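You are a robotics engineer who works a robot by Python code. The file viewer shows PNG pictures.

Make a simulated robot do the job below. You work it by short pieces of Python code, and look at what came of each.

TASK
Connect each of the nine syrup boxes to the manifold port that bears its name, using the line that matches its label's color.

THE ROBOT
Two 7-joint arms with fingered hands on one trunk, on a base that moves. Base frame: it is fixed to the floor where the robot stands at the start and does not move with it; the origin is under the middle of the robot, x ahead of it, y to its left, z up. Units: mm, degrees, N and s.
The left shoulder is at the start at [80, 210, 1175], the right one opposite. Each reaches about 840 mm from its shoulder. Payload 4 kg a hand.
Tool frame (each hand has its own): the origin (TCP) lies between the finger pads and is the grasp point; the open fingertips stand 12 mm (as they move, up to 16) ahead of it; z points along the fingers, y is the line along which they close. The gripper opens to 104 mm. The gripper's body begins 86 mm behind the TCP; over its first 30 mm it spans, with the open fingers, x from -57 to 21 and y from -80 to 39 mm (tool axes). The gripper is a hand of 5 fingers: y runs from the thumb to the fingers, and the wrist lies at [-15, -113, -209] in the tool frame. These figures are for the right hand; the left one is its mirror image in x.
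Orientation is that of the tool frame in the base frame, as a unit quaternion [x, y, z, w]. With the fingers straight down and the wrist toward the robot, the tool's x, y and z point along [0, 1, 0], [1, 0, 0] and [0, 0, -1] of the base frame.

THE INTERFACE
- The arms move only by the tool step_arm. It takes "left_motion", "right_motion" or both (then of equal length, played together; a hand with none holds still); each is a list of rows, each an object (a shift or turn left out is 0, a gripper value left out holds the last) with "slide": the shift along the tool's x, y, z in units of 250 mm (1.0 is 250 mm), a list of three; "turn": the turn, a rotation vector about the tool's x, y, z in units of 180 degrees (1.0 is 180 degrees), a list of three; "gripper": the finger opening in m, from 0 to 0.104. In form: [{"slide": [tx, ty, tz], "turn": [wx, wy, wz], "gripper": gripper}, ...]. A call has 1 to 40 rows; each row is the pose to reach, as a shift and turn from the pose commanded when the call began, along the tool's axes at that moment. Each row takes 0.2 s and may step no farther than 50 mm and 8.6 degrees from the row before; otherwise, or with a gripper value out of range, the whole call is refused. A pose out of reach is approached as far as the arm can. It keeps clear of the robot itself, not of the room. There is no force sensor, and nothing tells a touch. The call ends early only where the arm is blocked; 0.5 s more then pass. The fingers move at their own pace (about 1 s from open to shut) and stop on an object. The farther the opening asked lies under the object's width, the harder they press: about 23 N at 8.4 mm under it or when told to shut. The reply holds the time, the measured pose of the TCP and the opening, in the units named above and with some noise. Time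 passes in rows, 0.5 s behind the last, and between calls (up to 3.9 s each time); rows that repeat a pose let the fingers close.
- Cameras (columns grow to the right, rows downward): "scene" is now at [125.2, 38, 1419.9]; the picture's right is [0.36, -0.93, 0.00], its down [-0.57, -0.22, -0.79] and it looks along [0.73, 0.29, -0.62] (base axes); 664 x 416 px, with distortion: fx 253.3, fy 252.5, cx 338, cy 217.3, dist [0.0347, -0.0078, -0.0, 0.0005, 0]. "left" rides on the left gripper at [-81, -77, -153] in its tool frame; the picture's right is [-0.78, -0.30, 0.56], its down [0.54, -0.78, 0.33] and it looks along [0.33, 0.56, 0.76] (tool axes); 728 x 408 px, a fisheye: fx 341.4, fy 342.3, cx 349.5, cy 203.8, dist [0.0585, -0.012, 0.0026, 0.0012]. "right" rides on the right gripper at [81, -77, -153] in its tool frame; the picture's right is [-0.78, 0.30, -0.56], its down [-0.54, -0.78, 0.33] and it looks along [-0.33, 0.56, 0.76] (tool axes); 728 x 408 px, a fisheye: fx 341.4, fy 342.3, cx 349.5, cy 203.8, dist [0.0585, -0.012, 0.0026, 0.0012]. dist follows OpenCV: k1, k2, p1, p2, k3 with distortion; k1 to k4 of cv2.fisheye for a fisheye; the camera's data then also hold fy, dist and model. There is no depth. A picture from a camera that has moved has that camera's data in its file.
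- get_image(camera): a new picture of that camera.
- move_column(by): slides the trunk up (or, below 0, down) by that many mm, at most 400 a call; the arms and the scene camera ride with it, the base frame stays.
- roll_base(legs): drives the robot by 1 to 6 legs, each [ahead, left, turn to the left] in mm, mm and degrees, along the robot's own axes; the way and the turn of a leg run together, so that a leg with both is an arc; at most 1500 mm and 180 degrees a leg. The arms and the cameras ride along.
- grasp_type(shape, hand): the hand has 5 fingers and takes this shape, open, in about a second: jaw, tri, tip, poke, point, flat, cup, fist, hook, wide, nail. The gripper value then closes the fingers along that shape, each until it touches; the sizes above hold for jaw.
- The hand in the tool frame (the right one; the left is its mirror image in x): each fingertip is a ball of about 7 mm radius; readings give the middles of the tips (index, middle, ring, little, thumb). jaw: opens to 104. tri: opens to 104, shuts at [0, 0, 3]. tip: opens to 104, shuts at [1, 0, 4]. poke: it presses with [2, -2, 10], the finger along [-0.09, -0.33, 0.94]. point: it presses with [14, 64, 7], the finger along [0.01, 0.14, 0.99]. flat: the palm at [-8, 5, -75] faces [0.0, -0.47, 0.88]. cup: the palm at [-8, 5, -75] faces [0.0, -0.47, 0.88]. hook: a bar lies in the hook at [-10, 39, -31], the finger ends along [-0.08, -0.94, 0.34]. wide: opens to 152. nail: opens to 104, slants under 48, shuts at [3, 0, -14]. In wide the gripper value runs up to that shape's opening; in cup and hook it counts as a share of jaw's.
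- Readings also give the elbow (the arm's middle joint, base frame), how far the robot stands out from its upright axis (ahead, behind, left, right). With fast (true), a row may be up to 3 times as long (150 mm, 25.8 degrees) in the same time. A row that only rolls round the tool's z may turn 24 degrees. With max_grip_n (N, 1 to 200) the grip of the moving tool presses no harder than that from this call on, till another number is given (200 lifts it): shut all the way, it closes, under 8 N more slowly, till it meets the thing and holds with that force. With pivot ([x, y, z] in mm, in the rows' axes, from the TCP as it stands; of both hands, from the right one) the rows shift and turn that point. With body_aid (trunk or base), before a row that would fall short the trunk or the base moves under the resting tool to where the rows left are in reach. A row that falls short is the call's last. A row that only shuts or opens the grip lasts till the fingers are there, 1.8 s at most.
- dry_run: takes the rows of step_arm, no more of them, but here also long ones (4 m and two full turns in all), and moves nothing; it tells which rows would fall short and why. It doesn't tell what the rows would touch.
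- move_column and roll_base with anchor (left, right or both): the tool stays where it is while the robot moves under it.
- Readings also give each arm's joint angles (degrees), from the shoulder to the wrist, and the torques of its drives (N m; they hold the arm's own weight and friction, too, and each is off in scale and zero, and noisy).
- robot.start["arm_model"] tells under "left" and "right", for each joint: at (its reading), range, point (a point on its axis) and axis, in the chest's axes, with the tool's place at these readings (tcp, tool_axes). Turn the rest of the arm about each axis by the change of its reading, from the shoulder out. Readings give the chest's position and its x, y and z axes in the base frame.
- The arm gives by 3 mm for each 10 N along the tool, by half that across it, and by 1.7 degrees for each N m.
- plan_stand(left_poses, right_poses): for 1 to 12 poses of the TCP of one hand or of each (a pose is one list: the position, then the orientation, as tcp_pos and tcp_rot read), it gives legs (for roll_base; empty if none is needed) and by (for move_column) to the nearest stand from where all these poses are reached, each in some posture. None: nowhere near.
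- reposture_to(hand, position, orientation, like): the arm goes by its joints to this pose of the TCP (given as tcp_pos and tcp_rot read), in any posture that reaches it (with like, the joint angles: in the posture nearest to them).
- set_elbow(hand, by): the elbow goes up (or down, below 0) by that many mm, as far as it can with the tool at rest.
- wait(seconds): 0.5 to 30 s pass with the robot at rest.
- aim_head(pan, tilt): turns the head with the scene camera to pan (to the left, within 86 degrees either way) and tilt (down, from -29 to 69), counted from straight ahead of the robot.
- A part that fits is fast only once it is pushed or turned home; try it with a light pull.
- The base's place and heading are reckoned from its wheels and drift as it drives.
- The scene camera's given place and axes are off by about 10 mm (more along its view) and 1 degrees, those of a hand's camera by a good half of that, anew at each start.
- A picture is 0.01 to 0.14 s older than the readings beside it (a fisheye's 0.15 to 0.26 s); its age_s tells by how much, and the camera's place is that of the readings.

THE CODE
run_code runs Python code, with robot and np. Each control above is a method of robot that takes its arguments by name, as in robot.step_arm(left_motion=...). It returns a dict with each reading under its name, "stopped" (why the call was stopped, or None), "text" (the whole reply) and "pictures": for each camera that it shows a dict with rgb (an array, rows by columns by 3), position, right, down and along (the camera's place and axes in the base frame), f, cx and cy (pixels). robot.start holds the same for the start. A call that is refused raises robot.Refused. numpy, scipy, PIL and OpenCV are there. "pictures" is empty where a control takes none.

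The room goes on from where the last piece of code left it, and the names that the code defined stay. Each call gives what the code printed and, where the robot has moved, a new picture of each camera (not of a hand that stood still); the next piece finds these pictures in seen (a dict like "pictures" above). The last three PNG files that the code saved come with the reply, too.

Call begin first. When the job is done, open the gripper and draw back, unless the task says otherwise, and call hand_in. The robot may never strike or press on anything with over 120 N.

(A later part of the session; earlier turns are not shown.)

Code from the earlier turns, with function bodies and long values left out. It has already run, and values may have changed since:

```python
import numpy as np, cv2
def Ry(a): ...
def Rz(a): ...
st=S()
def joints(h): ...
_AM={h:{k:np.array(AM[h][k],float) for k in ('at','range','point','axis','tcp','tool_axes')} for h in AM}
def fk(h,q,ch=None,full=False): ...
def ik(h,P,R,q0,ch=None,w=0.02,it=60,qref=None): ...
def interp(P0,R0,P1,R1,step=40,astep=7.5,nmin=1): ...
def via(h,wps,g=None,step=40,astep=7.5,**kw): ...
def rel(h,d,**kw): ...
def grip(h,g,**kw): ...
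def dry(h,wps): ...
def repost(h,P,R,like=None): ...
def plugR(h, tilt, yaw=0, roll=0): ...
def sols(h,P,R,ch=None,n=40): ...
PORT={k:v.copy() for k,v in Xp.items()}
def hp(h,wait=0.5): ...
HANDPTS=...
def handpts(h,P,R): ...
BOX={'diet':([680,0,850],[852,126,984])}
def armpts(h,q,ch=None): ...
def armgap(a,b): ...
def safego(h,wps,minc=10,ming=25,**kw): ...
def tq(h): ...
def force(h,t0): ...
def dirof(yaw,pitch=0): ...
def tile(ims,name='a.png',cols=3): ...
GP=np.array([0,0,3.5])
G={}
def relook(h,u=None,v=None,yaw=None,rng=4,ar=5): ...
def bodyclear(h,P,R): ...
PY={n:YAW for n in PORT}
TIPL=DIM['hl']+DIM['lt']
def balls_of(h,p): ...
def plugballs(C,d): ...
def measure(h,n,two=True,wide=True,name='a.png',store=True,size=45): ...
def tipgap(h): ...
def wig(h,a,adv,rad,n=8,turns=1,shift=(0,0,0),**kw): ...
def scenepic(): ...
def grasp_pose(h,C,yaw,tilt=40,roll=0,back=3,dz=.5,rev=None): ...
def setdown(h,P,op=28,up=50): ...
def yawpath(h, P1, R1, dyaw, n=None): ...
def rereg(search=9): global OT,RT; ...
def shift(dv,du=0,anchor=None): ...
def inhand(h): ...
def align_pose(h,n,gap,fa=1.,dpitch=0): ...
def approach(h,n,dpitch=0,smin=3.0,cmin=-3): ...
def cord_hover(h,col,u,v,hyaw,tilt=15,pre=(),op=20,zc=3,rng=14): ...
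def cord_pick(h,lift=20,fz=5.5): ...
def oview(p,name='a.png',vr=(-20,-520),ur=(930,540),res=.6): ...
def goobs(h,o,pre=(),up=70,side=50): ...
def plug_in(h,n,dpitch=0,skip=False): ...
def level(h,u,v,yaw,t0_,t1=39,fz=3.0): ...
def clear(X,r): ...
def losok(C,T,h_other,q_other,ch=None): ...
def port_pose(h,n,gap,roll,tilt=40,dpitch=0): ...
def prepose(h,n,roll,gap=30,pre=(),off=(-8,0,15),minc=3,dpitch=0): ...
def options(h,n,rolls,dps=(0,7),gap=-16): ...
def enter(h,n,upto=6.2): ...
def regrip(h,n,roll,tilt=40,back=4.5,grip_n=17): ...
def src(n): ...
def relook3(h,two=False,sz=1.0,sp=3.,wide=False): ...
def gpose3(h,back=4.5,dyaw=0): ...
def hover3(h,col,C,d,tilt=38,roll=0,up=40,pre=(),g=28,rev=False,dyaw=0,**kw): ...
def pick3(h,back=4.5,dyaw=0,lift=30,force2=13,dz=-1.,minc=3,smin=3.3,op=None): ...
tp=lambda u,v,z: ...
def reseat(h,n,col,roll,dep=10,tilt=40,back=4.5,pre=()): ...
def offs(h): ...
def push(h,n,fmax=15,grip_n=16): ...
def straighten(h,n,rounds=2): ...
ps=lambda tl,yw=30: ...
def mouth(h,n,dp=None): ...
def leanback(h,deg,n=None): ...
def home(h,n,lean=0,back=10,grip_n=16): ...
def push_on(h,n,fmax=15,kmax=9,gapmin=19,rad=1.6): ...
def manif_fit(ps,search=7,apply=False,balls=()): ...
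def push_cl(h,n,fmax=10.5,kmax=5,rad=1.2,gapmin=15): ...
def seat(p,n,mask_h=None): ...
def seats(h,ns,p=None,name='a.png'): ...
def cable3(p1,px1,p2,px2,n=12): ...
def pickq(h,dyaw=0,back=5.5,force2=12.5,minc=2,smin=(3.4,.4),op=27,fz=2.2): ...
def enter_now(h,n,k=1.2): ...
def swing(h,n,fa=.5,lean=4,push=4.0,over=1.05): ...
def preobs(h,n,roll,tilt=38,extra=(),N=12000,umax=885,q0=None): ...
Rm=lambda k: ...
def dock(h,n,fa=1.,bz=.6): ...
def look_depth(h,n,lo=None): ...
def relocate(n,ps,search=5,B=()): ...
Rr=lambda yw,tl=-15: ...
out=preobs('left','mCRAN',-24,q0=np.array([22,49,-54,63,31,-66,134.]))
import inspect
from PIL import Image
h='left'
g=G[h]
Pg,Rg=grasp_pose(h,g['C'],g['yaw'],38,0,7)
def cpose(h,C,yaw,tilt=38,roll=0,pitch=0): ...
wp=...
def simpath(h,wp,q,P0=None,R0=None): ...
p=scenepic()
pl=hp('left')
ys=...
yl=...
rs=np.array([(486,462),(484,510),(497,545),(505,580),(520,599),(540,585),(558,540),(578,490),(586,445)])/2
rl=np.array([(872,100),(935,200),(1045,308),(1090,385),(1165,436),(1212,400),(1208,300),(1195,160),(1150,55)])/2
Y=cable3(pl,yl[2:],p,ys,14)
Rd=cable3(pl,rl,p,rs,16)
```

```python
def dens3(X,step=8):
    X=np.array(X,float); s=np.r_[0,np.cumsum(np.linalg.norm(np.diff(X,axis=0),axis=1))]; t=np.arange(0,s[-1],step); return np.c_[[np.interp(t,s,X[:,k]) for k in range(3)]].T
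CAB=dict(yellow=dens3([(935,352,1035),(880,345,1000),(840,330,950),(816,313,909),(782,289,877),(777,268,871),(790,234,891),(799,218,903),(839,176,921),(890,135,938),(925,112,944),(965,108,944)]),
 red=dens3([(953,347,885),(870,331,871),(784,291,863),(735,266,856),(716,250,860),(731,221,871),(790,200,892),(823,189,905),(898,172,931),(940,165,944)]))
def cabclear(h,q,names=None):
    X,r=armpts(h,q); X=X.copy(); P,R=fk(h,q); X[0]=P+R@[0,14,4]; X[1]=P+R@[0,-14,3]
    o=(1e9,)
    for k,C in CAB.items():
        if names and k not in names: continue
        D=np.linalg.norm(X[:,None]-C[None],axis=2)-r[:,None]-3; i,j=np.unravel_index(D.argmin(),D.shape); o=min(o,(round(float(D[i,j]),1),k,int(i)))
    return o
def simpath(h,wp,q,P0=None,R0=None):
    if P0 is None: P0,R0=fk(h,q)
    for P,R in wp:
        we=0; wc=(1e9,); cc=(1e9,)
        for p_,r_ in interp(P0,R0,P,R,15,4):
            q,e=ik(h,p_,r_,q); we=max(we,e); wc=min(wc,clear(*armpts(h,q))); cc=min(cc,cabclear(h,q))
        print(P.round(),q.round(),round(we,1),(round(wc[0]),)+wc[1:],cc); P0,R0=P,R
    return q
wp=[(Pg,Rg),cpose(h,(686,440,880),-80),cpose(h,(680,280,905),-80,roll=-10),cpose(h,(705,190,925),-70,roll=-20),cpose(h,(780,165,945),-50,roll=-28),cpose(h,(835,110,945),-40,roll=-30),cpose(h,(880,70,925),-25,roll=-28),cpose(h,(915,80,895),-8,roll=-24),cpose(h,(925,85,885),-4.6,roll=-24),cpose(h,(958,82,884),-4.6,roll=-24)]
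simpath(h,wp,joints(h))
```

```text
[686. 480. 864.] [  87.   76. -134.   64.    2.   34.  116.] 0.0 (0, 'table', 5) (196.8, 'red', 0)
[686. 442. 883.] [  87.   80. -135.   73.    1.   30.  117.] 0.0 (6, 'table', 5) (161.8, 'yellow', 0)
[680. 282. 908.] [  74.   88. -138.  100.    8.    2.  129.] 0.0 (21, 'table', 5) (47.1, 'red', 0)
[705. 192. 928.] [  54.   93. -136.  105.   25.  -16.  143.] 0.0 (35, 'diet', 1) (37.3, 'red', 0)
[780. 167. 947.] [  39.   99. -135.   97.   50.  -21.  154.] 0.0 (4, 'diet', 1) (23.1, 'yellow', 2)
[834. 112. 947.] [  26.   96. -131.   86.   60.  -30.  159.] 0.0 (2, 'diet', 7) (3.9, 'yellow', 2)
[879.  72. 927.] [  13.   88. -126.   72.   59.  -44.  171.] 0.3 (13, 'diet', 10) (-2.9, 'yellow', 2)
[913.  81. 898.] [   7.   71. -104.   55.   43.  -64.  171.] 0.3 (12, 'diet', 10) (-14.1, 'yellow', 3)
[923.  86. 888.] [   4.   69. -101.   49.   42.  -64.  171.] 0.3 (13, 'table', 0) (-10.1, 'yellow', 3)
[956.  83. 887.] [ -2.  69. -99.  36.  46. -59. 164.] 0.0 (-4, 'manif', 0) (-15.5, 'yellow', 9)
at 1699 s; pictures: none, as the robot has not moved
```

```python
q0=np.array([2,51,-63,50,11,-72,155.])
for tilt in (30,34,38,44):
  for roll in (-8,-14,-19,-24):
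    s=''
    for u in (926,958):
        P,R=cpose(h,(u-7,85-(u-926)*.08,884),-4.6,tilt=tilt,roll=roll); q,e=ik(h,P,R,q0); X,r=armpts(h,q); c=clear(X[2:],r[2:]); s+=f' | {round(c[0])} {c[1]} {c[2]+2} cab {cabclear(h,q)} e{round(e,1)}'
    print(tilt,roll,s)
P,R=cpose(h,(951,82,884),-4.6,roll=-24); print(handpts(h,P,R)[0].round())
```

```text
30 -8  | 24 diet 11 cab (-9.2, 'yellow', 3) e0.0 | 10 CRAN 13 cab (-8.0, 'yellow', 3) e0.2
30 -14  | 27 table 5 cab (-13.9, 'yellow', 3) e0.1 | 8 CRAN 13 cab (-4.6, 'yellow', 9) e0.0
30 -19  | 25 table 5 cab (-14.6, 'yellow', 3) e0.1 | 7 CRAN 13 cab (-9.7, 'yellow', 9) e0.0
30 -24  | 24 table 5 cab (-10.0, 'yellow', 3) e0.1 | 6 CRAN 13 cab (-15.0, 'yellow', 9) e0.0
34 -8  | 13 diet 11 cab (-8.0, 'yellow', 3) e0.0 | 13 manif 2 cab (-11.6, 'yellow', 3) e0.0
34 -14  | 17 diet 11 cab (-15.1, 'yellow', 3) e0.1 | 13 manif 2 cab (-6.0, 'yellow', 3) e0.0
34 -19  | 19 diet 11 cab (-16.2, 'yellow', 3) e0.0 | 13 manif 2 cab (-8.6, 'yellow', 9) e0.3
34 -24  | 20 table 5 cab (-12.0, 'yellow', 3) e0.0 | 13 manif 2 cab (-13.8, 'yellow', 9) e0.1
38 -8  | 1 diet 11 cab (-7.3, 'yellow', 3) e0.0 | 15 manif 2 cab (-12.9, 'yellow', 3) e0.0
38 -14  | 5 diet 11 cab (-12.4, 'yellow', 3) e0.1 | 15 manif 2 cab (-8.6, 'yellow', 3) e0.0
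38 -19  | 8 diet 11 cab (-14.9, 'yellow', 3) e0.0 | 15 manif 2 cab (-6.7, 'yellow', 9) e0.1
38 -24  | 10 diet 11 cab (-12.3, 'yellow', 3) e0.1 | 15 manif 2 cab (-11.9, 'yellow', 9) e0.0
44 -8  | -15 diet 11 cab (-3.5, 'yellow', 3) e0.0 | 2 diet 12 cab (-15.0, 'yellow', 3) e0.0
44 -14  | -12 diet 11 cab (-8.2, 'yellow', 3) e0.2 | 11 diet 12 cab (-9.3, 'yellow', 3) e0.0
44 -19  | -9 diet 11 cab (-9.3, 'yellow', 3) e0.1 | 12 table 5 cab (-4.7, 'yellow', 3) e0.1
44 -24  | -6 diet 11 cab (-8.8, 'yellow', 3) e0.0 | 10 table 5 cab (-7.5, 'yellow', 9) e0.0
[[ 953.  107.  872.]
 [ 949.   57.  896.]
 [ 937.  129.  888.]
 [ 916.  138.  929.]
 [ 874.  118.  907.]
 [ 893.  102.  882.]
 [ 925.  104.  892.]
 [ 925.   60.  928.]
 [ 906.   80.  958.]
 [ 880.  106.  951.]
 [ 860.   86.  986.]
 [ 837.   71. 1024.]
 [ 806.   55. 1074.]
 [ 914.   81. 1087.]
 [ 869.   75. 1075.]]
at 1699 s; pictures: none, as the robot has not moved
```

```python
h='left'
wpc=[cpose(h,(686,440,880),-80),cpose(h,(680,280,905),-80,roll=-10),cpose(h,(705,195,925),-70,roll=-20),cpose(h,(785,172,942),-52,roll=-28),cpose(h,(840,105,942),-42,roll=-28),cpose(h,(880,55,918),-25,roll=-22),cpose(h,(905,62,897),-10,roll=-20),cpose(h,(920,85,885),-4.6,roll=-20)]
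q=simpath(h,[(Pg,Rg)]+wpc,joints(h))
B=armpts('right',out[0][3]); 
q=joints(h)
for P,R in [(Pg,Rg)]+wpc:
    q,e=ik(h,P,R,q); print(round(armgap(armpts(h,q),B)),end=' ')
print(out[0][1],out[1][1])
```

```text
[686. 480. 864.] [  87.   76. -134.   64.    2.   34.  116.] 0.0 (0, 'table', 5) (196.8, 'red', 0)
[686. 442. 883.] [  87.   80. -135.   73.    1.   30.  117.] 0.0 (6, 'table', 5) (161.8, 'yellow', 0)
[680. 282. 908.] [  74.   88. -138.  100.    8.    2.  129.] 0.0 (21, 'table', 5) (47.1, 'red', 0)
[705. 197. 928.] [  55.   94. -137.  105.   25.  -15.  143.] 0.0 (40, 'diet', 1) (37.3, 'red', 0)
[785. 174. 944.] [  37.  101. -139.   95.   51.  -16.  154.] 0.0 (12, 'diet', 1) (20.6, 'yellow', 2)
[839. 107. 944.] [  23.   97. -134.   84.   59.  -28.  160.] 0.0 (7, 'diet', 7) (0.9, 'yellow', 2)
[878.  57. 921.] [  10.   83. -121.   70.   51.  -53.  171.] 0.3 (5, 'diet', 10) (-1.0, 'yellow', 2)
[903.  63. 900.] [   4.   70. -104.   55.   41.  -68.  171.] 0.3 (5, 'diet', 10) (5.1, 'yellow', 3)
[918.  86. 888.] [   3.   68. -101.   49.   39.  -68.  171.] 0.3 (8, 'diet', 11) (-15.4, 'yellow', 3)
496 498 359 275 215 132 79 83 88 [858.55 -67.02 931.52] [869.86 -56.51 960.47]
at 1699 s; pictures: none, as the robot has not moved
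```

```python
goobs('right',out[0])
print(dry('left',[(Pg,Rg)]+wpc+[cpose('left',(951,82,884),-4.6,roll=-20)])[:700])
tile([oview('right','mCRAN')]) if False else None
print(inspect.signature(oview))
pr=hp('right'); Image.fromarray(pr['rgb']).resize((1456,816),Image.LANCZOS).save('r.png')
```

```text
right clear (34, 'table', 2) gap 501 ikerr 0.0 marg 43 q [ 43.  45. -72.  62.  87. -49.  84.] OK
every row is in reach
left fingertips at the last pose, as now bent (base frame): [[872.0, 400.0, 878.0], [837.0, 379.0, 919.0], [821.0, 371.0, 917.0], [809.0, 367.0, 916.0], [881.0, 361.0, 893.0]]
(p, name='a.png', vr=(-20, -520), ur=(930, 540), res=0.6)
at 1702 s; pictures: scene, right, r.png
```

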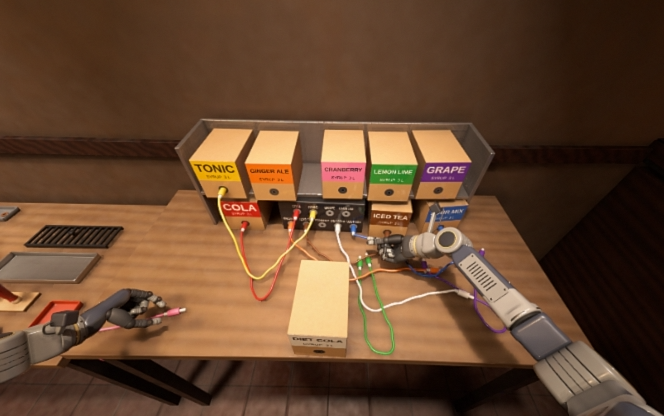

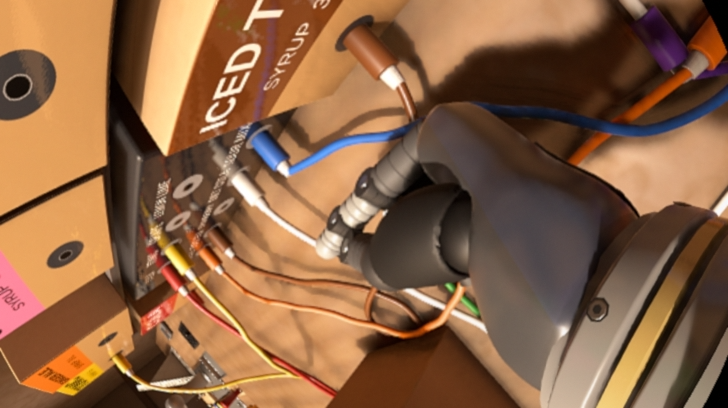

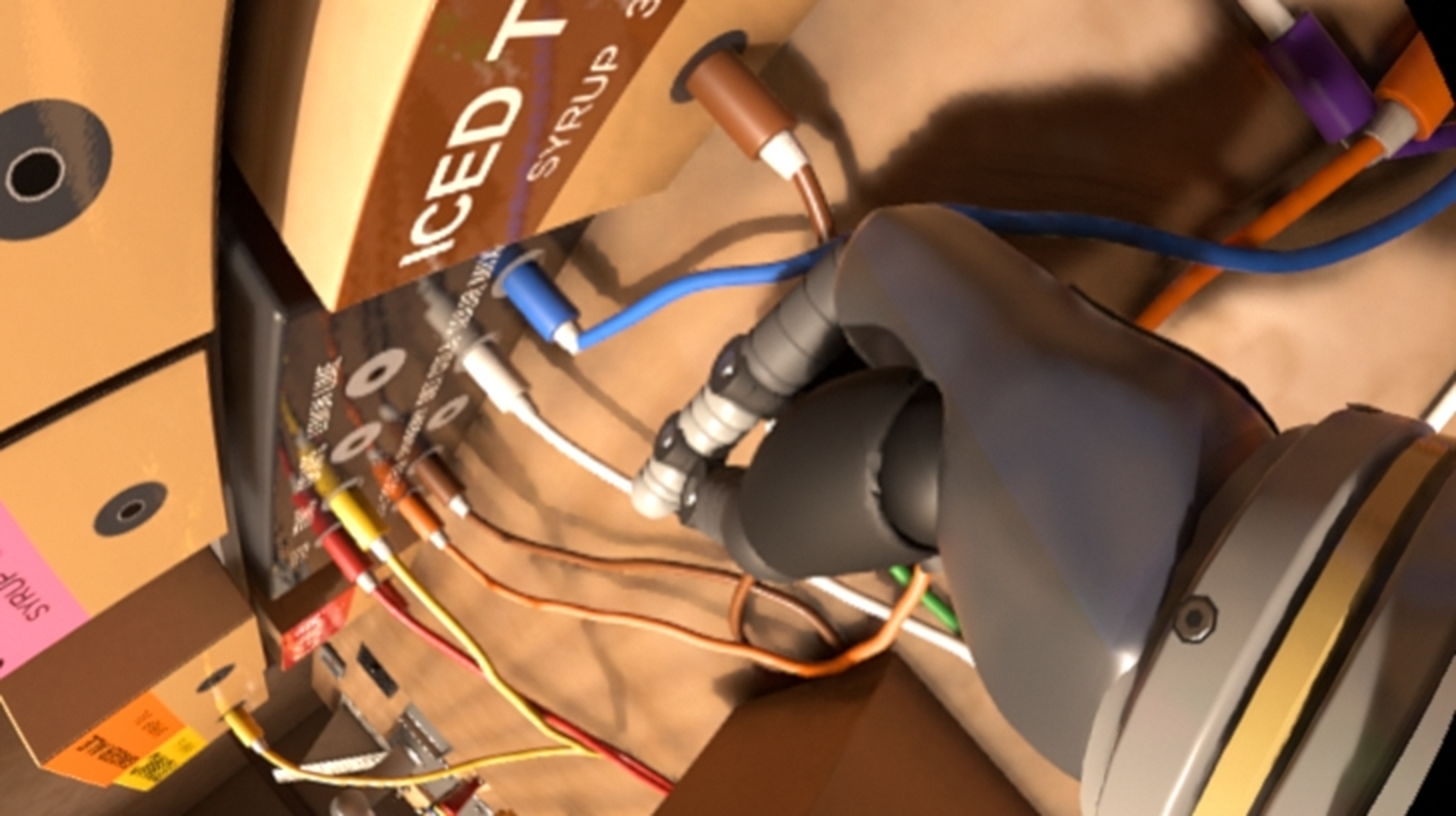

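```python
h='left'; relook(h)
ok=pickq(h,back=7,force2=11.5); print(ok)
if ok:
    t0=tq(h)
    via(h,wpc[:2],step=22,astep=5); print(offs(h),round(tipgap(h),1))
    p1=hp(h,0)
    if tipgap(h)>21:
        via(h,wpc[2:3],step=20,astep=5); print(offs(h),round(tipgap(h),1))
p=scenepic(); Image.fromarray(p['rgb'][150:416,0:400]).resize((1200,798),Image.LANCZOS).save('s.png')
```

```text
plug [688.13 471.38 860.5 ] -77.0 score [4.34 1.34] tool-cmd [ 6.11 -2.01  0.48] [ 4.06 -4.38  1.04]
plug [686.59 470.51 860.5 ] -76.5 score [4.32 1.32] tool-cmd [ 0.98 -1.98  3.27] [ 0.8  -1.98  2.73]
plug [685.9  470.87 860.5 ] -77.0 score [4.4  1.34] tool-cmd [ 2.56 -0.14  1.9 ] [2.54 0.09 2.21]
F [-0.14 -1.08 -2.82] tips above axis -0.9 back 7.9 Ct [-6.76 -2.54  7.7 ]
gaps 27.0 {'out': -0.4, 'back': 7.6, 'skew': 2.0, 'gap': 25.5, 'mid': np.float64(-55.4)}
True
{'out': -0.5, 'back': 6.4, 'skew': -3.0, 'gap': 25.8, 'mid': np.float64(-57.2)} 25.8
{'out': 0.2, 'back': 6.9, 'skew': -1.0, 'gap': 26.2, 'mid': np.float64(-57.2)} 26.2
at 1714 s; pictures: scene, left, s.png
```

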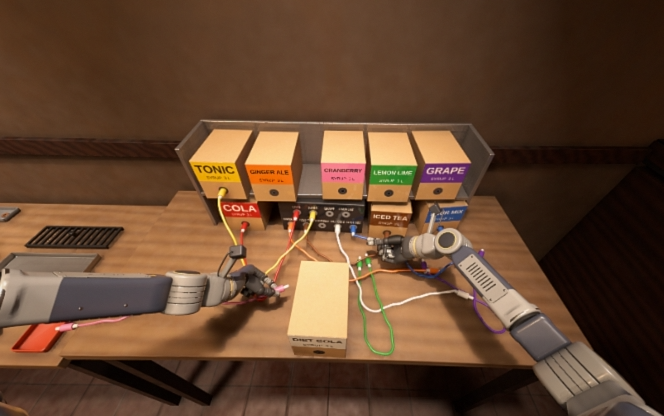

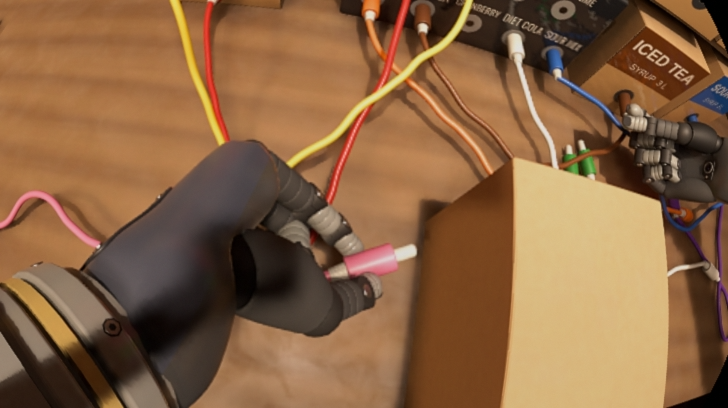

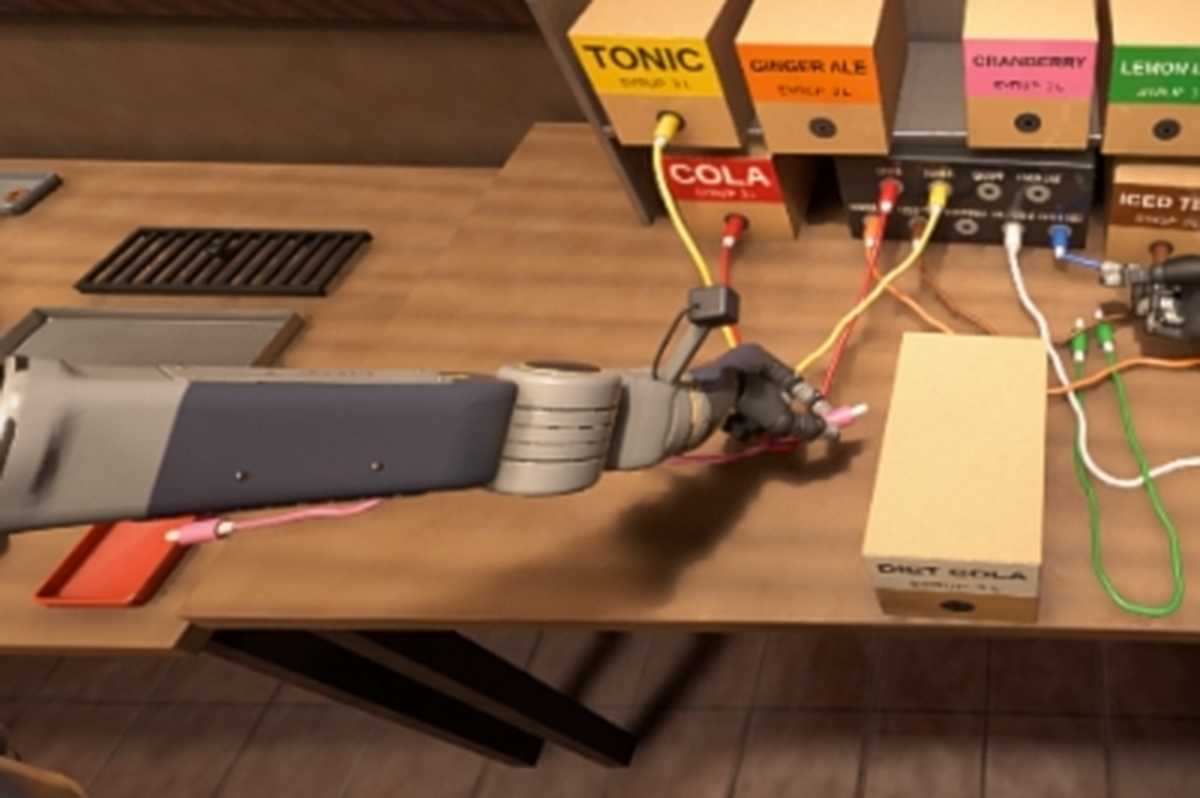

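```python
h='left'; n='mCRAN'; g=G[h]; print(joints(h).round())
t0=tq(h)
via(h,wpc[3:5],step=22,astep=6); print(offs(h),round(tipgap(h),1),joints(h).round())
if tipgap(h)>21:
    P1,R1=port_pose(h,n,14,-20,tilt=37)
    ok=safego(h,wpc[5:7]+[(P1,R1)],minc=-2,step=16,astep=5); print(offs(h),round(tipgap(h),1))
    if ok: measure(h,n)
```

```text
[  55.   93. -137.  105.   23.  -15.  144.]
{'out': -0.4, 'back': 6.4, 'skew': -3.0, 'gap': 26.3, 'mid': np.float64(-57.2)} 26.3 [  30.   88. -119.   85.   56.  -39.  147.]
left clear (5, 'diet', 10) gap 82 ikerr 0.3 marg 1 q [   2.   69. -102.   47.   42.  -67.  171.] OK
{'out': -0.5, 'back': 7.9, 'skew': 3.5, 'gap': 25.6, 'mid': np.float64(-57.2)} 25.6
 reg left 6 seen [-0.7 -1.   0.6  0.1 -0.1 -0.2]; reg right 12 seen [ 0.1  0.8 -0.8 -0.1  0.2 -0.2];
tip-port [-12.39  -4.74   3.74] yaw/pitch -5.7 6.8 score [4.41, 4.08] Ct [-4.51 -1.99  9.49] dt [-0.82 -0.14  0.55] w 9.0
at 1721 s; pictures: scene, left, a.png
```

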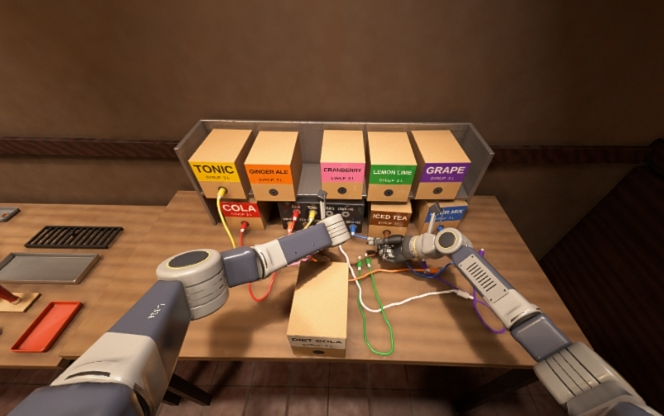

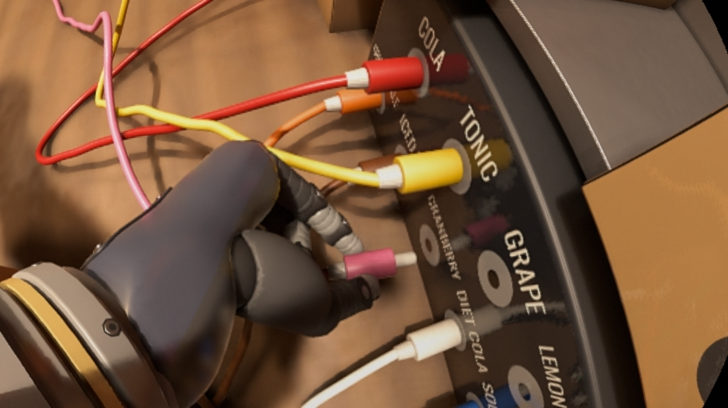

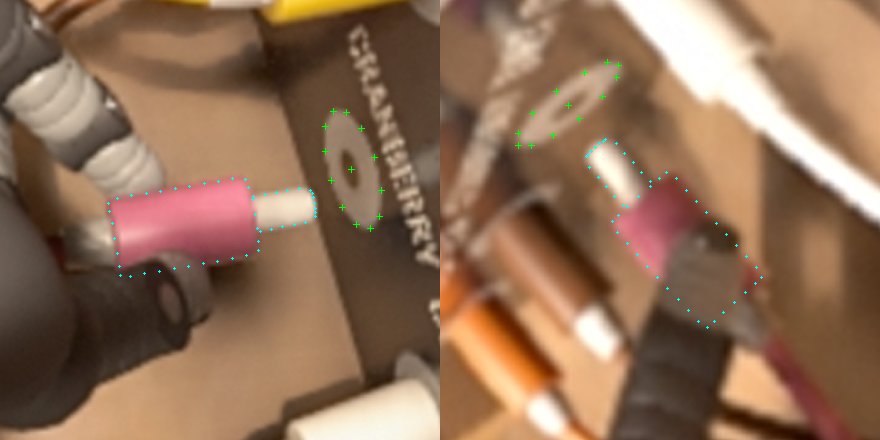

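```python
h='left'; n='mCRAN'
ok=dock(h,n); print(ok)
if ok: print(home(h,n,grip_n=14))
```

```text
turn share 1.0 final clearance (3.914178101774951, 'CRAN', 6) 77
 reg left 4 seen [-0.1 -1.9 -0.   0.1  0.  -0.1]; reg right 12 seen [-0.1  1.  -0.9 -0.1  0.3 -0.1];
tip-port [-6.96 -0.94 -0.44] yaw/pitch -1.5 -1.1 score [3.93, 3.69] Ct [-4.05 -2.    9.33] dt [-0.8  -0.16  0.57] w 5.2
 reg left 4 seen [-0.2 -1.9 -0.   0.2  0.  -0.2]; reg right 12 seen [ 0.   1.  -0.9 -0.1  0.3 -0.1];
tip-port [-6.69 -1.69 -0.47] yaw/pitch -3.4 0.1 score [3.9, 3.42] Ct [-4.1  -2.04  9.87] dt [-0.8  -0.2   0.56] w 5.9
 reg left 4 seen [-0.3 -0.   1.4  0.2  0.1 -0.2]; reg right 12 seen [-0.1  1.1 -0.9 -0.1  0.3 -0.1];
tip-port [-3.85 -0.64  0.31] yaw/pitch -3.6 0.6 score [3.63, 3.5] Ct [-3.63 -2.25 10.34] dt [-0.81 -0.21  0.55] w 5.7
 reg left 3 TARGET NOT SEEN [-0.3 -0.4  0.8 -0.  -0.  -0.1]; reg right 11 seen [-0.2  1.1 -0.8 -0.1  0.3 -0.1];
tip-port [-4.55 -0.58 -0.42] yaw/pitch -3.9 -1.1 score [3.64, 3.55] Ct [-3.31 -1.59 10.42] dt [-0.79 -0.2   0.58] w 5.5
enter [ 2.71 -0.6   0.17]
 reg left 3 TARGET NOT SEEN [ 0.2 -1.9  0.6  0.  -0.  -0.1]; reg right 11 seen [-0.2  1.1 -0.9 -0.1  0.3 -0.1];
tip-port [ 2.72 -0.34  1.8 ] yaw/pitch -5.8 1.7 score [4.03, 3.68] Ct [-2.95 -1.56 10.22] dt [-0.8  -0.25  0.54] w 5.5
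swing clearance (15.52988339657179, 'CRAN', 6)
swung [ 2.   -1.03  0.86] (3.8, 28.5, 3.7)
 reg left 3 seen [-0.3 -0.  -0.2  0.   0.1 -0.3]; reg right 11 seen [-0.2  0.8 -0.7 -0.1  0.3 -0.1];
tip-port [ 3.57 -0.29  1.96] yaw/pitch -0.6 1.6 score [4.27, 3.63] Ct [-2.71 -1.   10.53] dt [-0.8  -0.22  0.55] w 5.5
{'out': 3.6, 'back': 6.7, 'skew': -6.0, 'gap': 25.4, 'mid': np.float64(-59.6)}
True
[ 2.16 -0.35  1.27] (6.7, 31.1, 6.4)
clearance (0.3213920925492175, 'CRAN', 6)
0 [ 4.6 -1.5  1.1] (7.2, 28.0, 7.4) 24.9 -2.8
1 [ 8.7 -1.2  0.8] (8.2, 27.8, 9.8) 24.5 -3.7
2 [12.3 -2.6  0. ] (8.7, 26.7, 12.4) 24.2 -5.0
3 [12.2 -1.7  1. ] (8.7, 25.5, 12.8) 24.7 -6.4
reg: no ports
4 [10.9 -1.8  0.8] (12.4, 25.9, 16.4) 25.6 -7.5
pull [-3.67  1.44  2.79] depth (10.2, 30.6, 11.2)
free depth (10.5, 28.3, 2.4)
False
at 1753 s; pictures: scene, left, a.png
```

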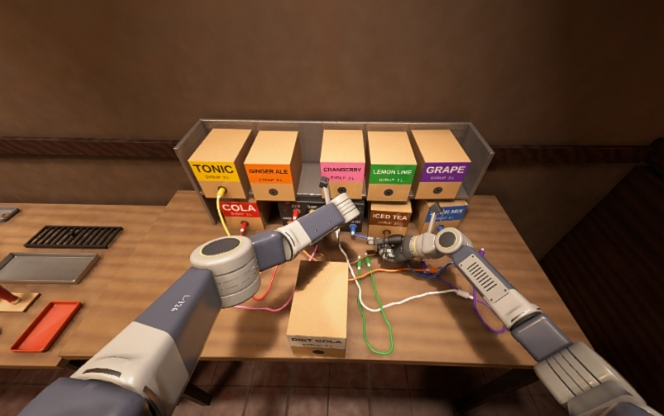

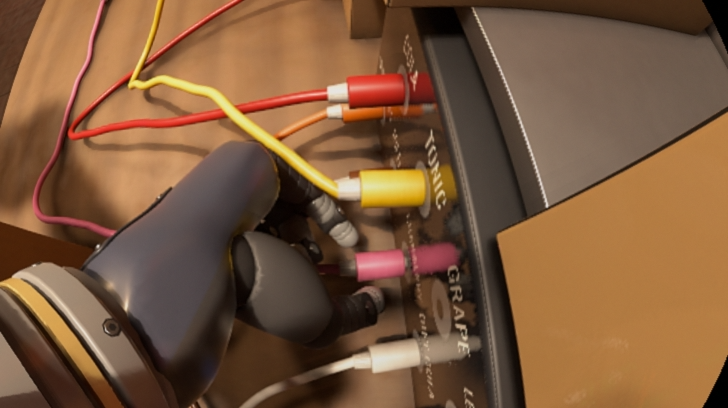

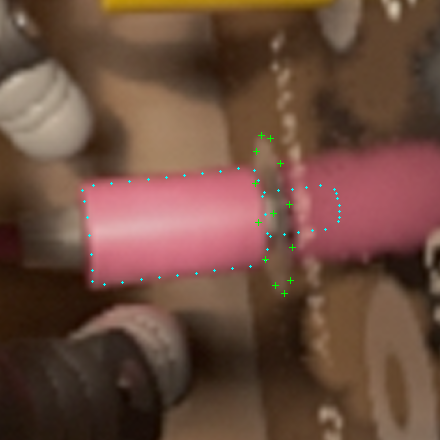

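```python
for n in ['seat','seats','reseat','regrip','push_cl','look_depth','manif_fit']:
    print(src(n))
```

```text
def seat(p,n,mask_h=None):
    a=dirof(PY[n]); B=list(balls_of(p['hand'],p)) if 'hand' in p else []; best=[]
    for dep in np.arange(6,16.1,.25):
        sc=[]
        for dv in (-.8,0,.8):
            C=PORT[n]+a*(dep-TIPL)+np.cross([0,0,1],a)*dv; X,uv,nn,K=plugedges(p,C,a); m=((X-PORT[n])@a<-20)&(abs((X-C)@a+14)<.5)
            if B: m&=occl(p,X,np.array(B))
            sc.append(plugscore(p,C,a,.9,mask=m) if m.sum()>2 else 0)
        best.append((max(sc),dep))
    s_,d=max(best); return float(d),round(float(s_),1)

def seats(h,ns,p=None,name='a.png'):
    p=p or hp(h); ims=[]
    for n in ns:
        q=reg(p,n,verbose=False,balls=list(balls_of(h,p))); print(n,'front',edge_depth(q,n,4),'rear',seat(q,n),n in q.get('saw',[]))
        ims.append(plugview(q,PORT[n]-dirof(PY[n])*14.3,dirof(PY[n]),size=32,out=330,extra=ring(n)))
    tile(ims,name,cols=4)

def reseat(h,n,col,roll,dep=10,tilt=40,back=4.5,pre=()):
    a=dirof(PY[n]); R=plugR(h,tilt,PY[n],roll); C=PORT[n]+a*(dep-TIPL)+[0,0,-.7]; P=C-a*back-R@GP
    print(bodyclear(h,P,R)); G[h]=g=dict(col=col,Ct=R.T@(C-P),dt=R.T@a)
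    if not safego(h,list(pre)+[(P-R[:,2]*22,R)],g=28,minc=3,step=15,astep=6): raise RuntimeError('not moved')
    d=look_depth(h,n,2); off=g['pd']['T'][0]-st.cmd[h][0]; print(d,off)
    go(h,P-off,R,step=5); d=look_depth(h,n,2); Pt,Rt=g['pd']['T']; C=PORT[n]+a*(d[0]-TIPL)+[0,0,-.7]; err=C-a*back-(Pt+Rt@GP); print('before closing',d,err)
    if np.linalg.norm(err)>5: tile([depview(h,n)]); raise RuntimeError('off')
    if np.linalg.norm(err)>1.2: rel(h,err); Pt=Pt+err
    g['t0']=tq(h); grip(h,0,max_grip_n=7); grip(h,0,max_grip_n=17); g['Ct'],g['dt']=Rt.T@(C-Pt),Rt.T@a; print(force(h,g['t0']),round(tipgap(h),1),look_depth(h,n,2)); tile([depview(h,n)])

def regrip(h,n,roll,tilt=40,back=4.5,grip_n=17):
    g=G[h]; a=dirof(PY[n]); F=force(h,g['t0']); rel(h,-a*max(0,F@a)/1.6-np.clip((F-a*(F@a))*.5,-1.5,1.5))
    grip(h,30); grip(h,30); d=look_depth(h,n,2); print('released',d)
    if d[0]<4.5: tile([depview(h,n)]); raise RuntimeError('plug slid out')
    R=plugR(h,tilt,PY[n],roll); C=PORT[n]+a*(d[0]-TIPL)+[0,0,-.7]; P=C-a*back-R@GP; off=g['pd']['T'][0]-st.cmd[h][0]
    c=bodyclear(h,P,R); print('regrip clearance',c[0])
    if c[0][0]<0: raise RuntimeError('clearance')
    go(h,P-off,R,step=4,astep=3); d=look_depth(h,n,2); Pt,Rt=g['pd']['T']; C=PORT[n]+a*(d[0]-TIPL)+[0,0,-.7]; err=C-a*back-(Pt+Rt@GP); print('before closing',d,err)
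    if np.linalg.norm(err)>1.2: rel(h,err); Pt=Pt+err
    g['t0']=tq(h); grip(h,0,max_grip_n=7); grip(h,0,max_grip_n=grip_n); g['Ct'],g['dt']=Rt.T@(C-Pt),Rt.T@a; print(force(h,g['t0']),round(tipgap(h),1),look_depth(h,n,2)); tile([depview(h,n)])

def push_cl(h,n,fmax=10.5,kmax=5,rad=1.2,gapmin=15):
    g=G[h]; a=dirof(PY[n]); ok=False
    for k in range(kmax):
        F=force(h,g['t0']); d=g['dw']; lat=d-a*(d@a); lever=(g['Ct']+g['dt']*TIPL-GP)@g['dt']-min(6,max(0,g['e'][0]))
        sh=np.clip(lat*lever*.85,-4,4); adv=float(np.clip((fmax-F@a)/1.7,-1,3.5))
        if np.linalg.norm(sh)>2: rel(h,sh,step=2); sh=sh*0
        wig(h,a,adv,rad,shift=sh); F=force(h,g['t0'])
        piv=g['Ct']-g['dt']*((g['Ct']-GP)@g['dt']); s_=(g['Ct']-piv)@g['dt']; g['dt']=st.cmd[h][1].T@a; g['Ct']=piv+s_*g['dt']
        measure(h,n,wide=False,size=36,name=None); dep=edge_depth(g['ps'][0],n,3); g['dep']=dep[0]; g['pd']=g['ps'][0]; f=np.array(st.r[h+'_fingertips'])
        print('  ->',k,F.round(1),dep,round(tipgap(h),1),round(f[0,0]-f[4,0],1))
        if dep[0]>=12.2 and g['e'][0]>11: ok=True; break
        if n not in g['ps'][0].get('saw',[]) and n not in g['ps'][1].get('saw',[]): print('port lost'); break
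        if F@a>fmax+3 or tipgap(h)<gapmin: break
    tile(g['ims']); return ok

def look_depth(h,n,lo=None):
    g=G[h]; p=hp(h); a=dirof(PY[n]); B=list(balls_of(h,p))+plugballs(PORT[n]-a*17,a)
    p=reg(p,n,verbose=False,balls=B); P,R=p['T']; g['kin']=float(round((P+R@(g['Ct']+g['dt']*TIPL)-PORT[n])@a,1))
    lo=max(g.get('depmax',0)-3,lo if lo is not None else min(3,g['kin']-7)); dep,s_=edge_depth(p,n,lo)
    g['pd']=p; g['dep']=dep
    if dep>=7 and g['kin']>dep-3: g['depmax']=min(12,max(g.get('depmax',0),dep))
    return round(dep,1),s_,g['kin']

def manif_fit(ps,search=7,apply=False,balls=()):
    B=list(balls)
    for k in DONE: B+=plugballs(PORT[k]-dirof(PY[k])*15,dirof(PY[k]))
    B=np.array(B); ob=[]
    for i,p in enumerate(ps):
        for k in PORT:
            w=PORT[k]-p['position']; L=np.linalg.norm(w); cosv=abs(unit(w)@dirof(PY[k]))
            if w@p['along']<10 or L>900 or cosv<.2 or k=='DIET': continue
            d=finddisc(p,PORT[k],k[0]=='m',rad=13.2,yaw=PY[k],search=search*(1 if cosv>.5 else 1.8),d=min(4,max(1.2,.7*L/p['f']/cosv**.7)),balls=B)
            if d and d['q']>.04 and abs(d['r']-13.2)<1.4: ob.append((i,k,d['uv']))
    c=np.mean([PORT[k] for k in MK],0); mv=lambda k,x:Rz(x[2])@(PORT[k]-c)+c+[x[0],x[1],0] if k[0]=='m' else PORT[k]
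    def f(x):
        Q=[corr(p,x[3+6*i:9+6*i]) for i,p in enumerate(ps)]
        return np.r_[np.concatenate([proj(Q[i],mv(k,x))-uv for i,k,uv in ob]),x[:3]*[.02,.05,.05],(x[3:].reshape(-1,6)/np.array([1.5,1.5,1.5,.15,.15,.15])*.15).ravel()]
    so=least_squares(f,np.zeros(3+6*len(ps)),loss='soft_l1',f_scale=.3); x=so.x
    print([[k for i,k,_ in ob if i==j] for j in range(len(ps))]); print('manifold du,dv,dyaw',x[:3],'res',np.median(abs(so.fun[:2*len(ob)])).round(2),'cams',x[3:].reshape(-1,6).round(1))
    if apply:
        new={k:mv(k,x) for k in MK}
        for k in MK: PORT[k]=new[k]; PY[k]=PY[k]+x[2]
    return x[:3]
at 1753 s; pictures: none, as the robot has not moved
```

```python
pr=hp('right',0); pl=hp('left',0)
Image.fromarray(pr['rgb'][130:330,130:330]).resize((1000,1000),Image.LANCZOS).save('r.png')
Image.fromarray(pl['rgb'][40:400,300:500]).resize((700,1260),Image.LANCZOS).save('l.png')
print(joints('left').round(), offs('left'))
```

```text
[-10.  67. -81.  27.  37. -74. 161.] {'out': 4.1, 'back': 6.7, 'skew': -12.0, 'gap': 43.4, 'mid': np.float64(-47.1)}
at 1753 s; pictures: r.png, l.png
```

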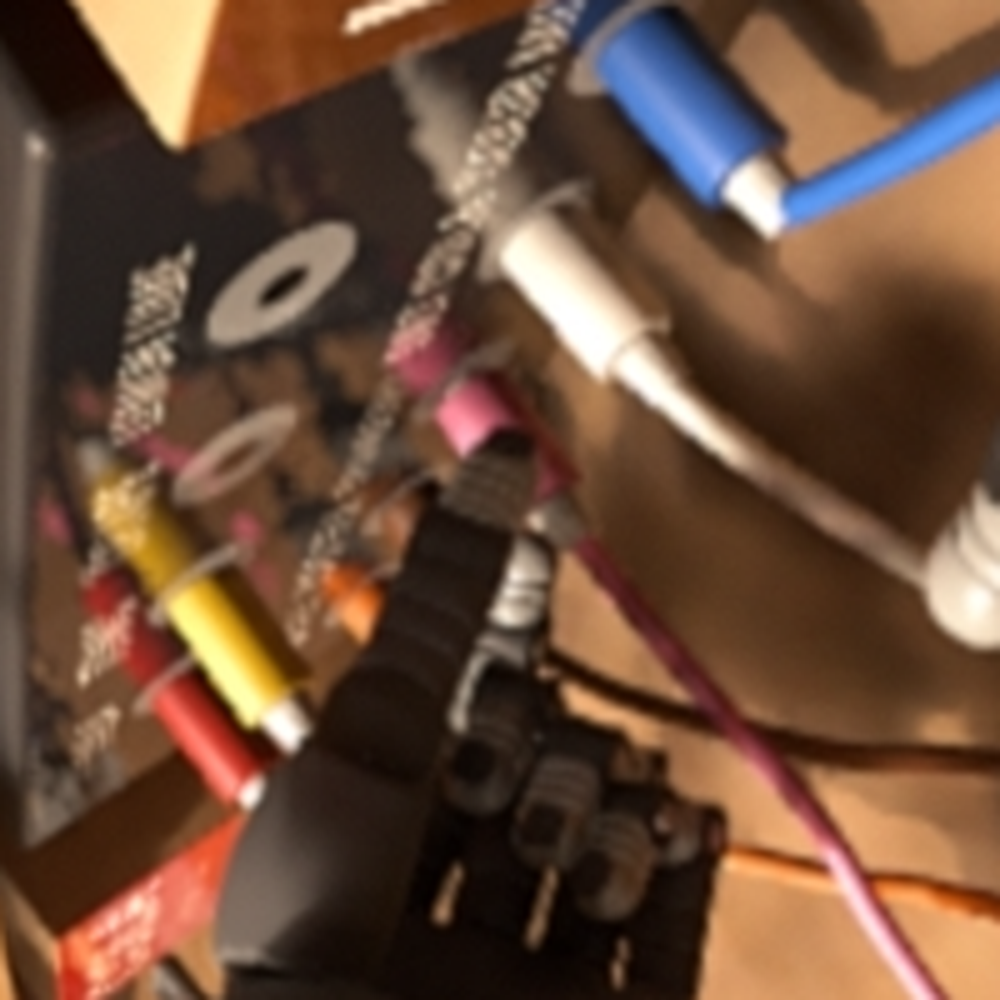

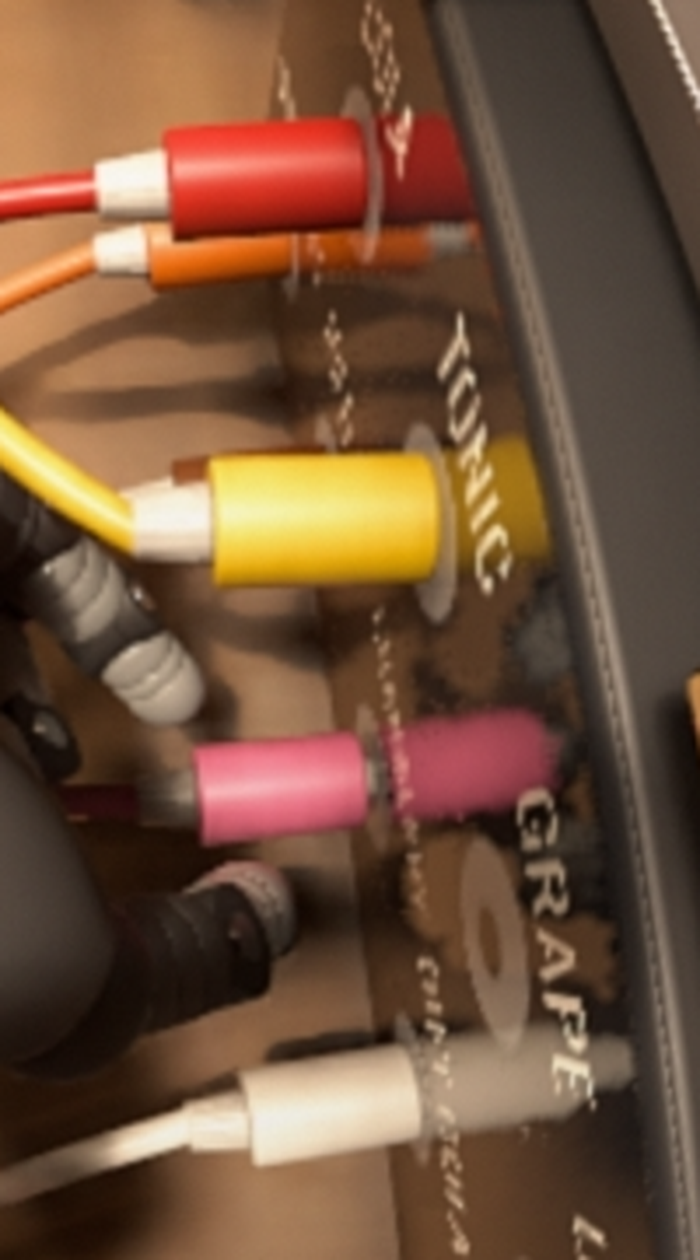

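```python
h='left'; n='mCRAN'; g=G[h]
x=manif_fit([pl,pr],balls=list(balls_of('left',pl))+plugballs(PORT[n]-dirof(PY[n])*17,dirof(PY[n])))
a=dirof(PY[n])
for tilt in (34,37,40):
  for roll in (-14,-20):
    R=plugR(h,tilt,PY[n],roll); C=PORT[n]+a*(14-TIPL); P=C-a*4.5-R@GP; print(tilt,roll,bodyclear(h,P,R))
```

```text
[['mCOLA', 'mTONIC'], ['CRAN', 'GINGER', 'ICED', 'LEMON', 'mDIET', 'mGRAPE', 'mLEMON', 'mSOUR', 'mTONIC']]
manifold du,dv,dyaw [ 2.    0.04 -0.01] res 0.09 cams [[ 0.8 -1.3 -0.7  0.  -0.  -0.2]
 [ 0.3  0.4 -1.  -0.2  0.1 -0.2]]
34 -14 ((16.468535432611475, 'CRAN', 6), np.float64(0.009742077795063649))
34 -20 ((14.827017722862024, 'CRAN', 6), np.float64(0.1013222959665344))
37 -14 ((21.058845568209904, 'manif', 0), np.float64(0.04532617576102768))
37 -20 ((20.78072854349557, 'manif', 0), np.float64(0.20233217671811007))
40 -14 ((22.720225903661117, 'manif', 0), np.float64(0.19105412976911415))
40 -20 ((22.286986222737028, 'manif', 0), np.float64(0.002175144479669961))
at 1753 s; pictures: none, as the robot has not moved
```

```python
x=manif_fit([pl,pr],balls=list(balls_of('left',pl))+plugballs(PORT[n]-dirof(PY[n])*17,dirof(PY[n])),apply=True)
g['t0']=tq(h); g['depmax']=0
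regrip(h,n,-16,tilt=38,back=4.5,grip_n=15)
measure(h,n,wide=False,size=36); print(offs(h))
```

```text
[['mCOLA', 'mTONIC'], ['CRAN', 'GINGER', 'ICED', 'LEMON', 'mDIET', 'mGRAPE', 'mLEMON', 'mSOUR', 'mTONIC']]
manifold du,dv,dyaw [ 2.    0.04 -0.01] res 0.09 cams [[ 0.8 -1.3 -0.7  0.  -0.  -0.2]
 [ 0.3  0.4 -1.  -0.2  0.1 -0.2]]
released (10.5, 29.3, 2.2)
regrip clearance (23.024223241794402, 'manif', 0)
before closing (11.2, 32.6, 9.9) [ 2.48 -2.11 -0.57]
[ 2.01 -0.5   3.07] 25.3 (10.8, 29.4, 10.1)
 reg left 4 seen [-1.2 -1.1  0.2  0.1  0.  -0.3]; reg right 11 seen [ 0.2  0.6 -0.5 -0.2  0.1 -0.2];
tip-port [10.06 -0.04 -1.05] yaw/pitch -3.0 -4.5 score [4.1, 3.85] Ct [-5.51 -1.94  3.41] dt [-0.72 -0.04  0.69] w 9.9
{'out': -1.7, 'back': 1.8, 'skew': 6.0, 'gap': 22.8, 'mid': np.float64(-58.9)}
at 1761 s; pictures: scene, left, a.png
```

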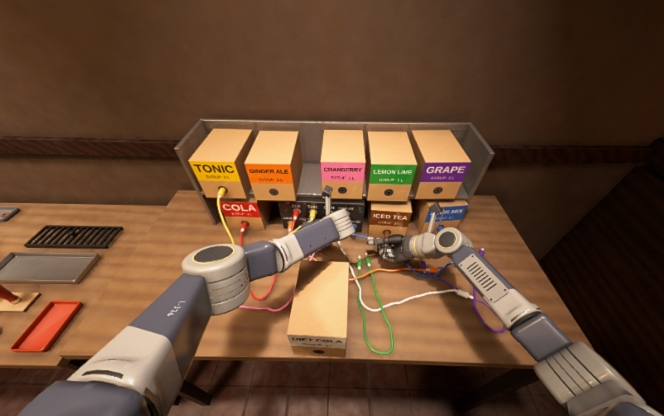

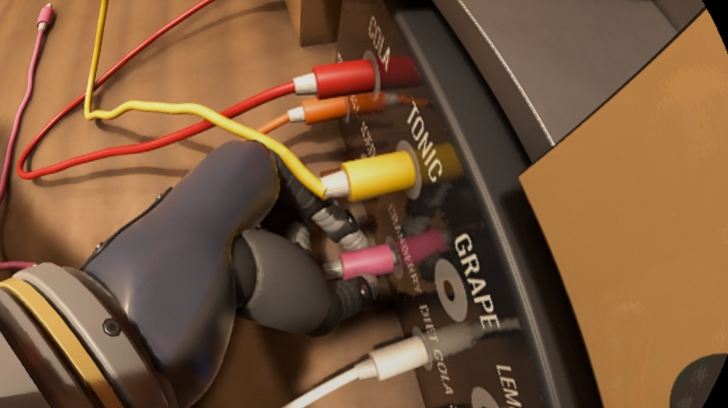

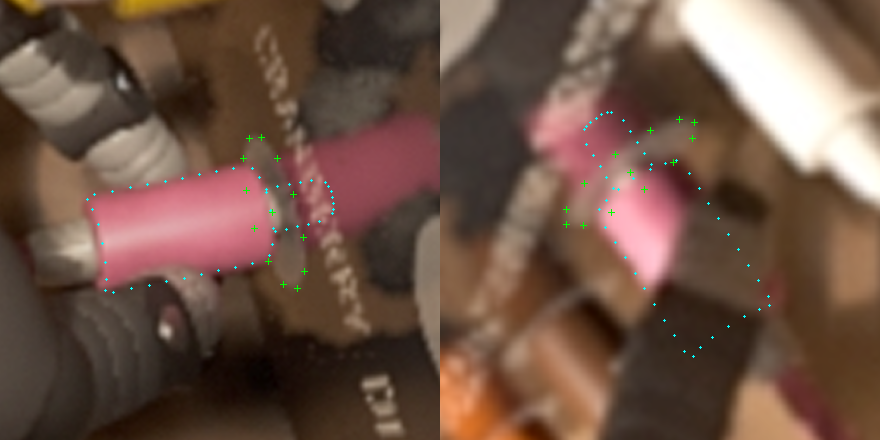

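```python
for k in range(5):
    F=force(h,g['t0']); lat=F-a*(F@a); adv=float(np.clip((10-F@a)/1.7,-1,3.))
    wig(h,a,adv,1.3,shift=-np.clip(lat*.45,-1.4,1.4)); F=force(h,g['t0']); d=look_depth(h,n,6); print(k,F.round(1),d,offs(h))
    if d[0]>=12.7 or tipgap(h)<18: break
measure(h,n,wide=False,size=36)
```

```text
0 [ 5.7 -2.1  1. ] (10.5, 28.9, 11.0) {'out': -2.5, 'back': 1.9, 'skew': 6.6, 'gap': 22.7, 'mid': np.float64(-58.9)}
1 [ 8.8 -2.6  0.4] (10.2, 28.8, 12.1) {'out': -2.9, 'back': 2.7, 'skew': 9.1, 'gap': 24.2, 'mid': np.float64(-58.9)}
2 [ 9.3 -1.5  0.2] (11.2, 28.1, 12.7) {'out': -3.5, 'back': 3.1, 'skew': 10.5, 'gap': 24.9, 'mid': np.float64(-58.9)}
3 [ 8.1  0.1 -0.3] (11.5, 34.2, 12.9) {'out': -3.1, 'back': 2.7, 'skew': 11.9, 'gap': 25.5, 'mid': np.float64(-58.9)}
4 [ 8.9 -1.4  0.1] (11.0, 34.3, 13.1) {'out': -3.4, 'back': 3.1, 'skew': 10.4, 'gap': 24.8, 'mid': np.float64(-58.9)}
 reg left 3 TARGET NOT SEEN [-0.5 -0.3  0.1 -0.  -0.1 -0.2]; reg right 9 TARGET NOT SEEN [-1.   0.4 -0.1 -0.2  0.1 -0.3];
tip-port [13.25  0.12 -1.19] yaw/pitch -2.3 -3.5 score [3.65, 4.3] Ct [-4.9  -1.75  4.36] dt [-0.74 -0.03  0.67] w 9.0
at 1775 s; pictures: scene, left, a.png
```

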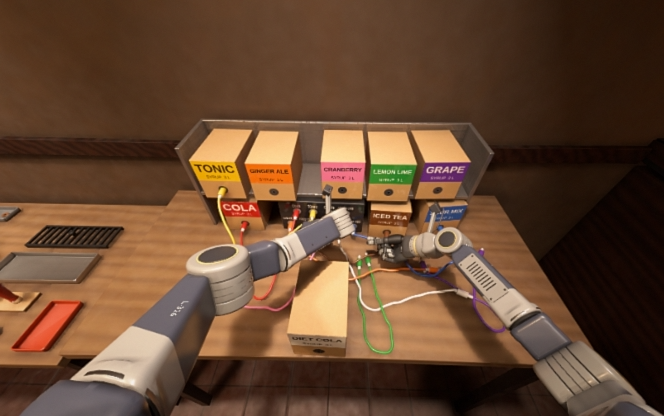

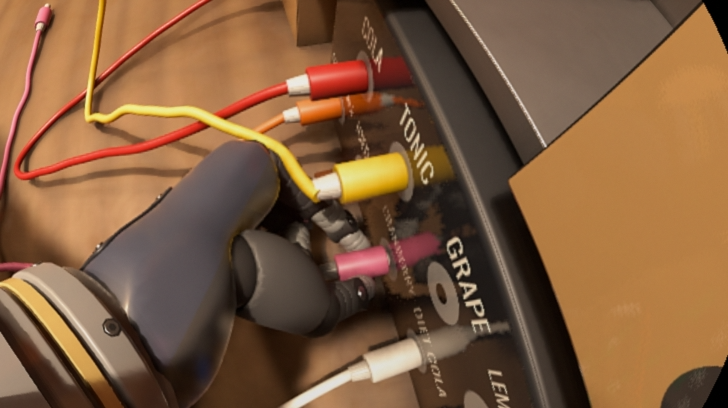

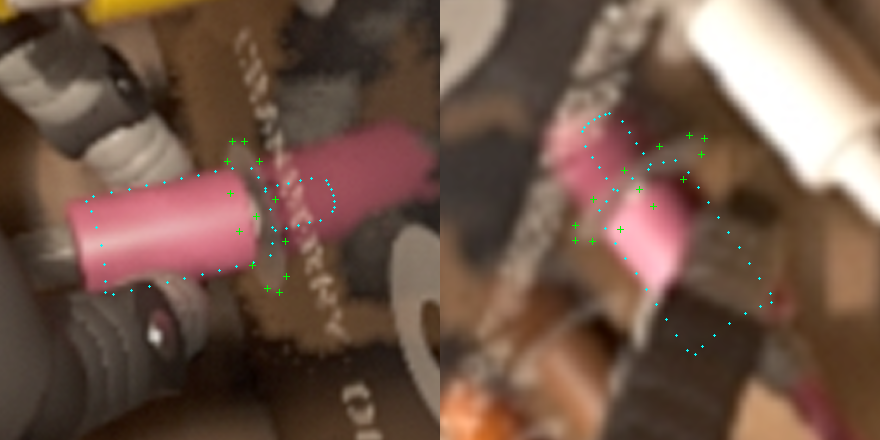

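```python
F=force(h,g['t0']); rel(h,-a*max(0,F@a)/1.6); grip(h,30); grip(h,30)
rel(h,-a*12,step=6)
pl=hp(h); pr=hp('right',0)
x=manif_fit([pl,pr],balls=list(balls_of('left',pl))+plugballs(PORT[n]-dirof(PY[n])*17,dirof(PY[n])),apply=True)
a=dirof(PY[n]); g['depmax']=0; print(look_depth(h,n,4)); 
C=PORT[n]+a*(g['dep']-TIPL); P,R=g['pd']['T']; g['Ct']=R.T@(C-P); g['dt']=R.T@a
measure(h,n,wide=False,size=36)
```

```text
[['mCOLA', 'mCRAN', 'mDIET', 'mGRAPE', 'mLEMON', 'mTONIC'], ['CRAN', 'GINGER', 'ICED', 'LEMON', 'mCRAN', 'mDIET', 'mGRAPE', 'mLEMON', 'mSOUR', 'mTONIC']]
manifold du,dv,dyaw [-0.16 -0.06  0.09] res 0.08 cams [[-0.2 -1.6  0.1  0.  -0.1 -0.4]
 [ 0.7 -0.8  0.6 -0.2  0.1 -0.3]]
(11.2, 40.7, 0.9)
 reg left 6 seen [-0.3 -2.   0.2 -0.  -0.  -0.3]; reg right 11 seen [ 0.5 -0.4  0.7 -0.2  0.2 -0.2];
tip-port [10.94 -0.37  1.11] yaw/pitch -1.8 1.9 score [4.34, 4.42] Ct [-12.84  -0.16  10.48] dt [-0.8  -0.04  0.6 ] w 30.9
at 1779 s; pictures: scene, left, a.png
```

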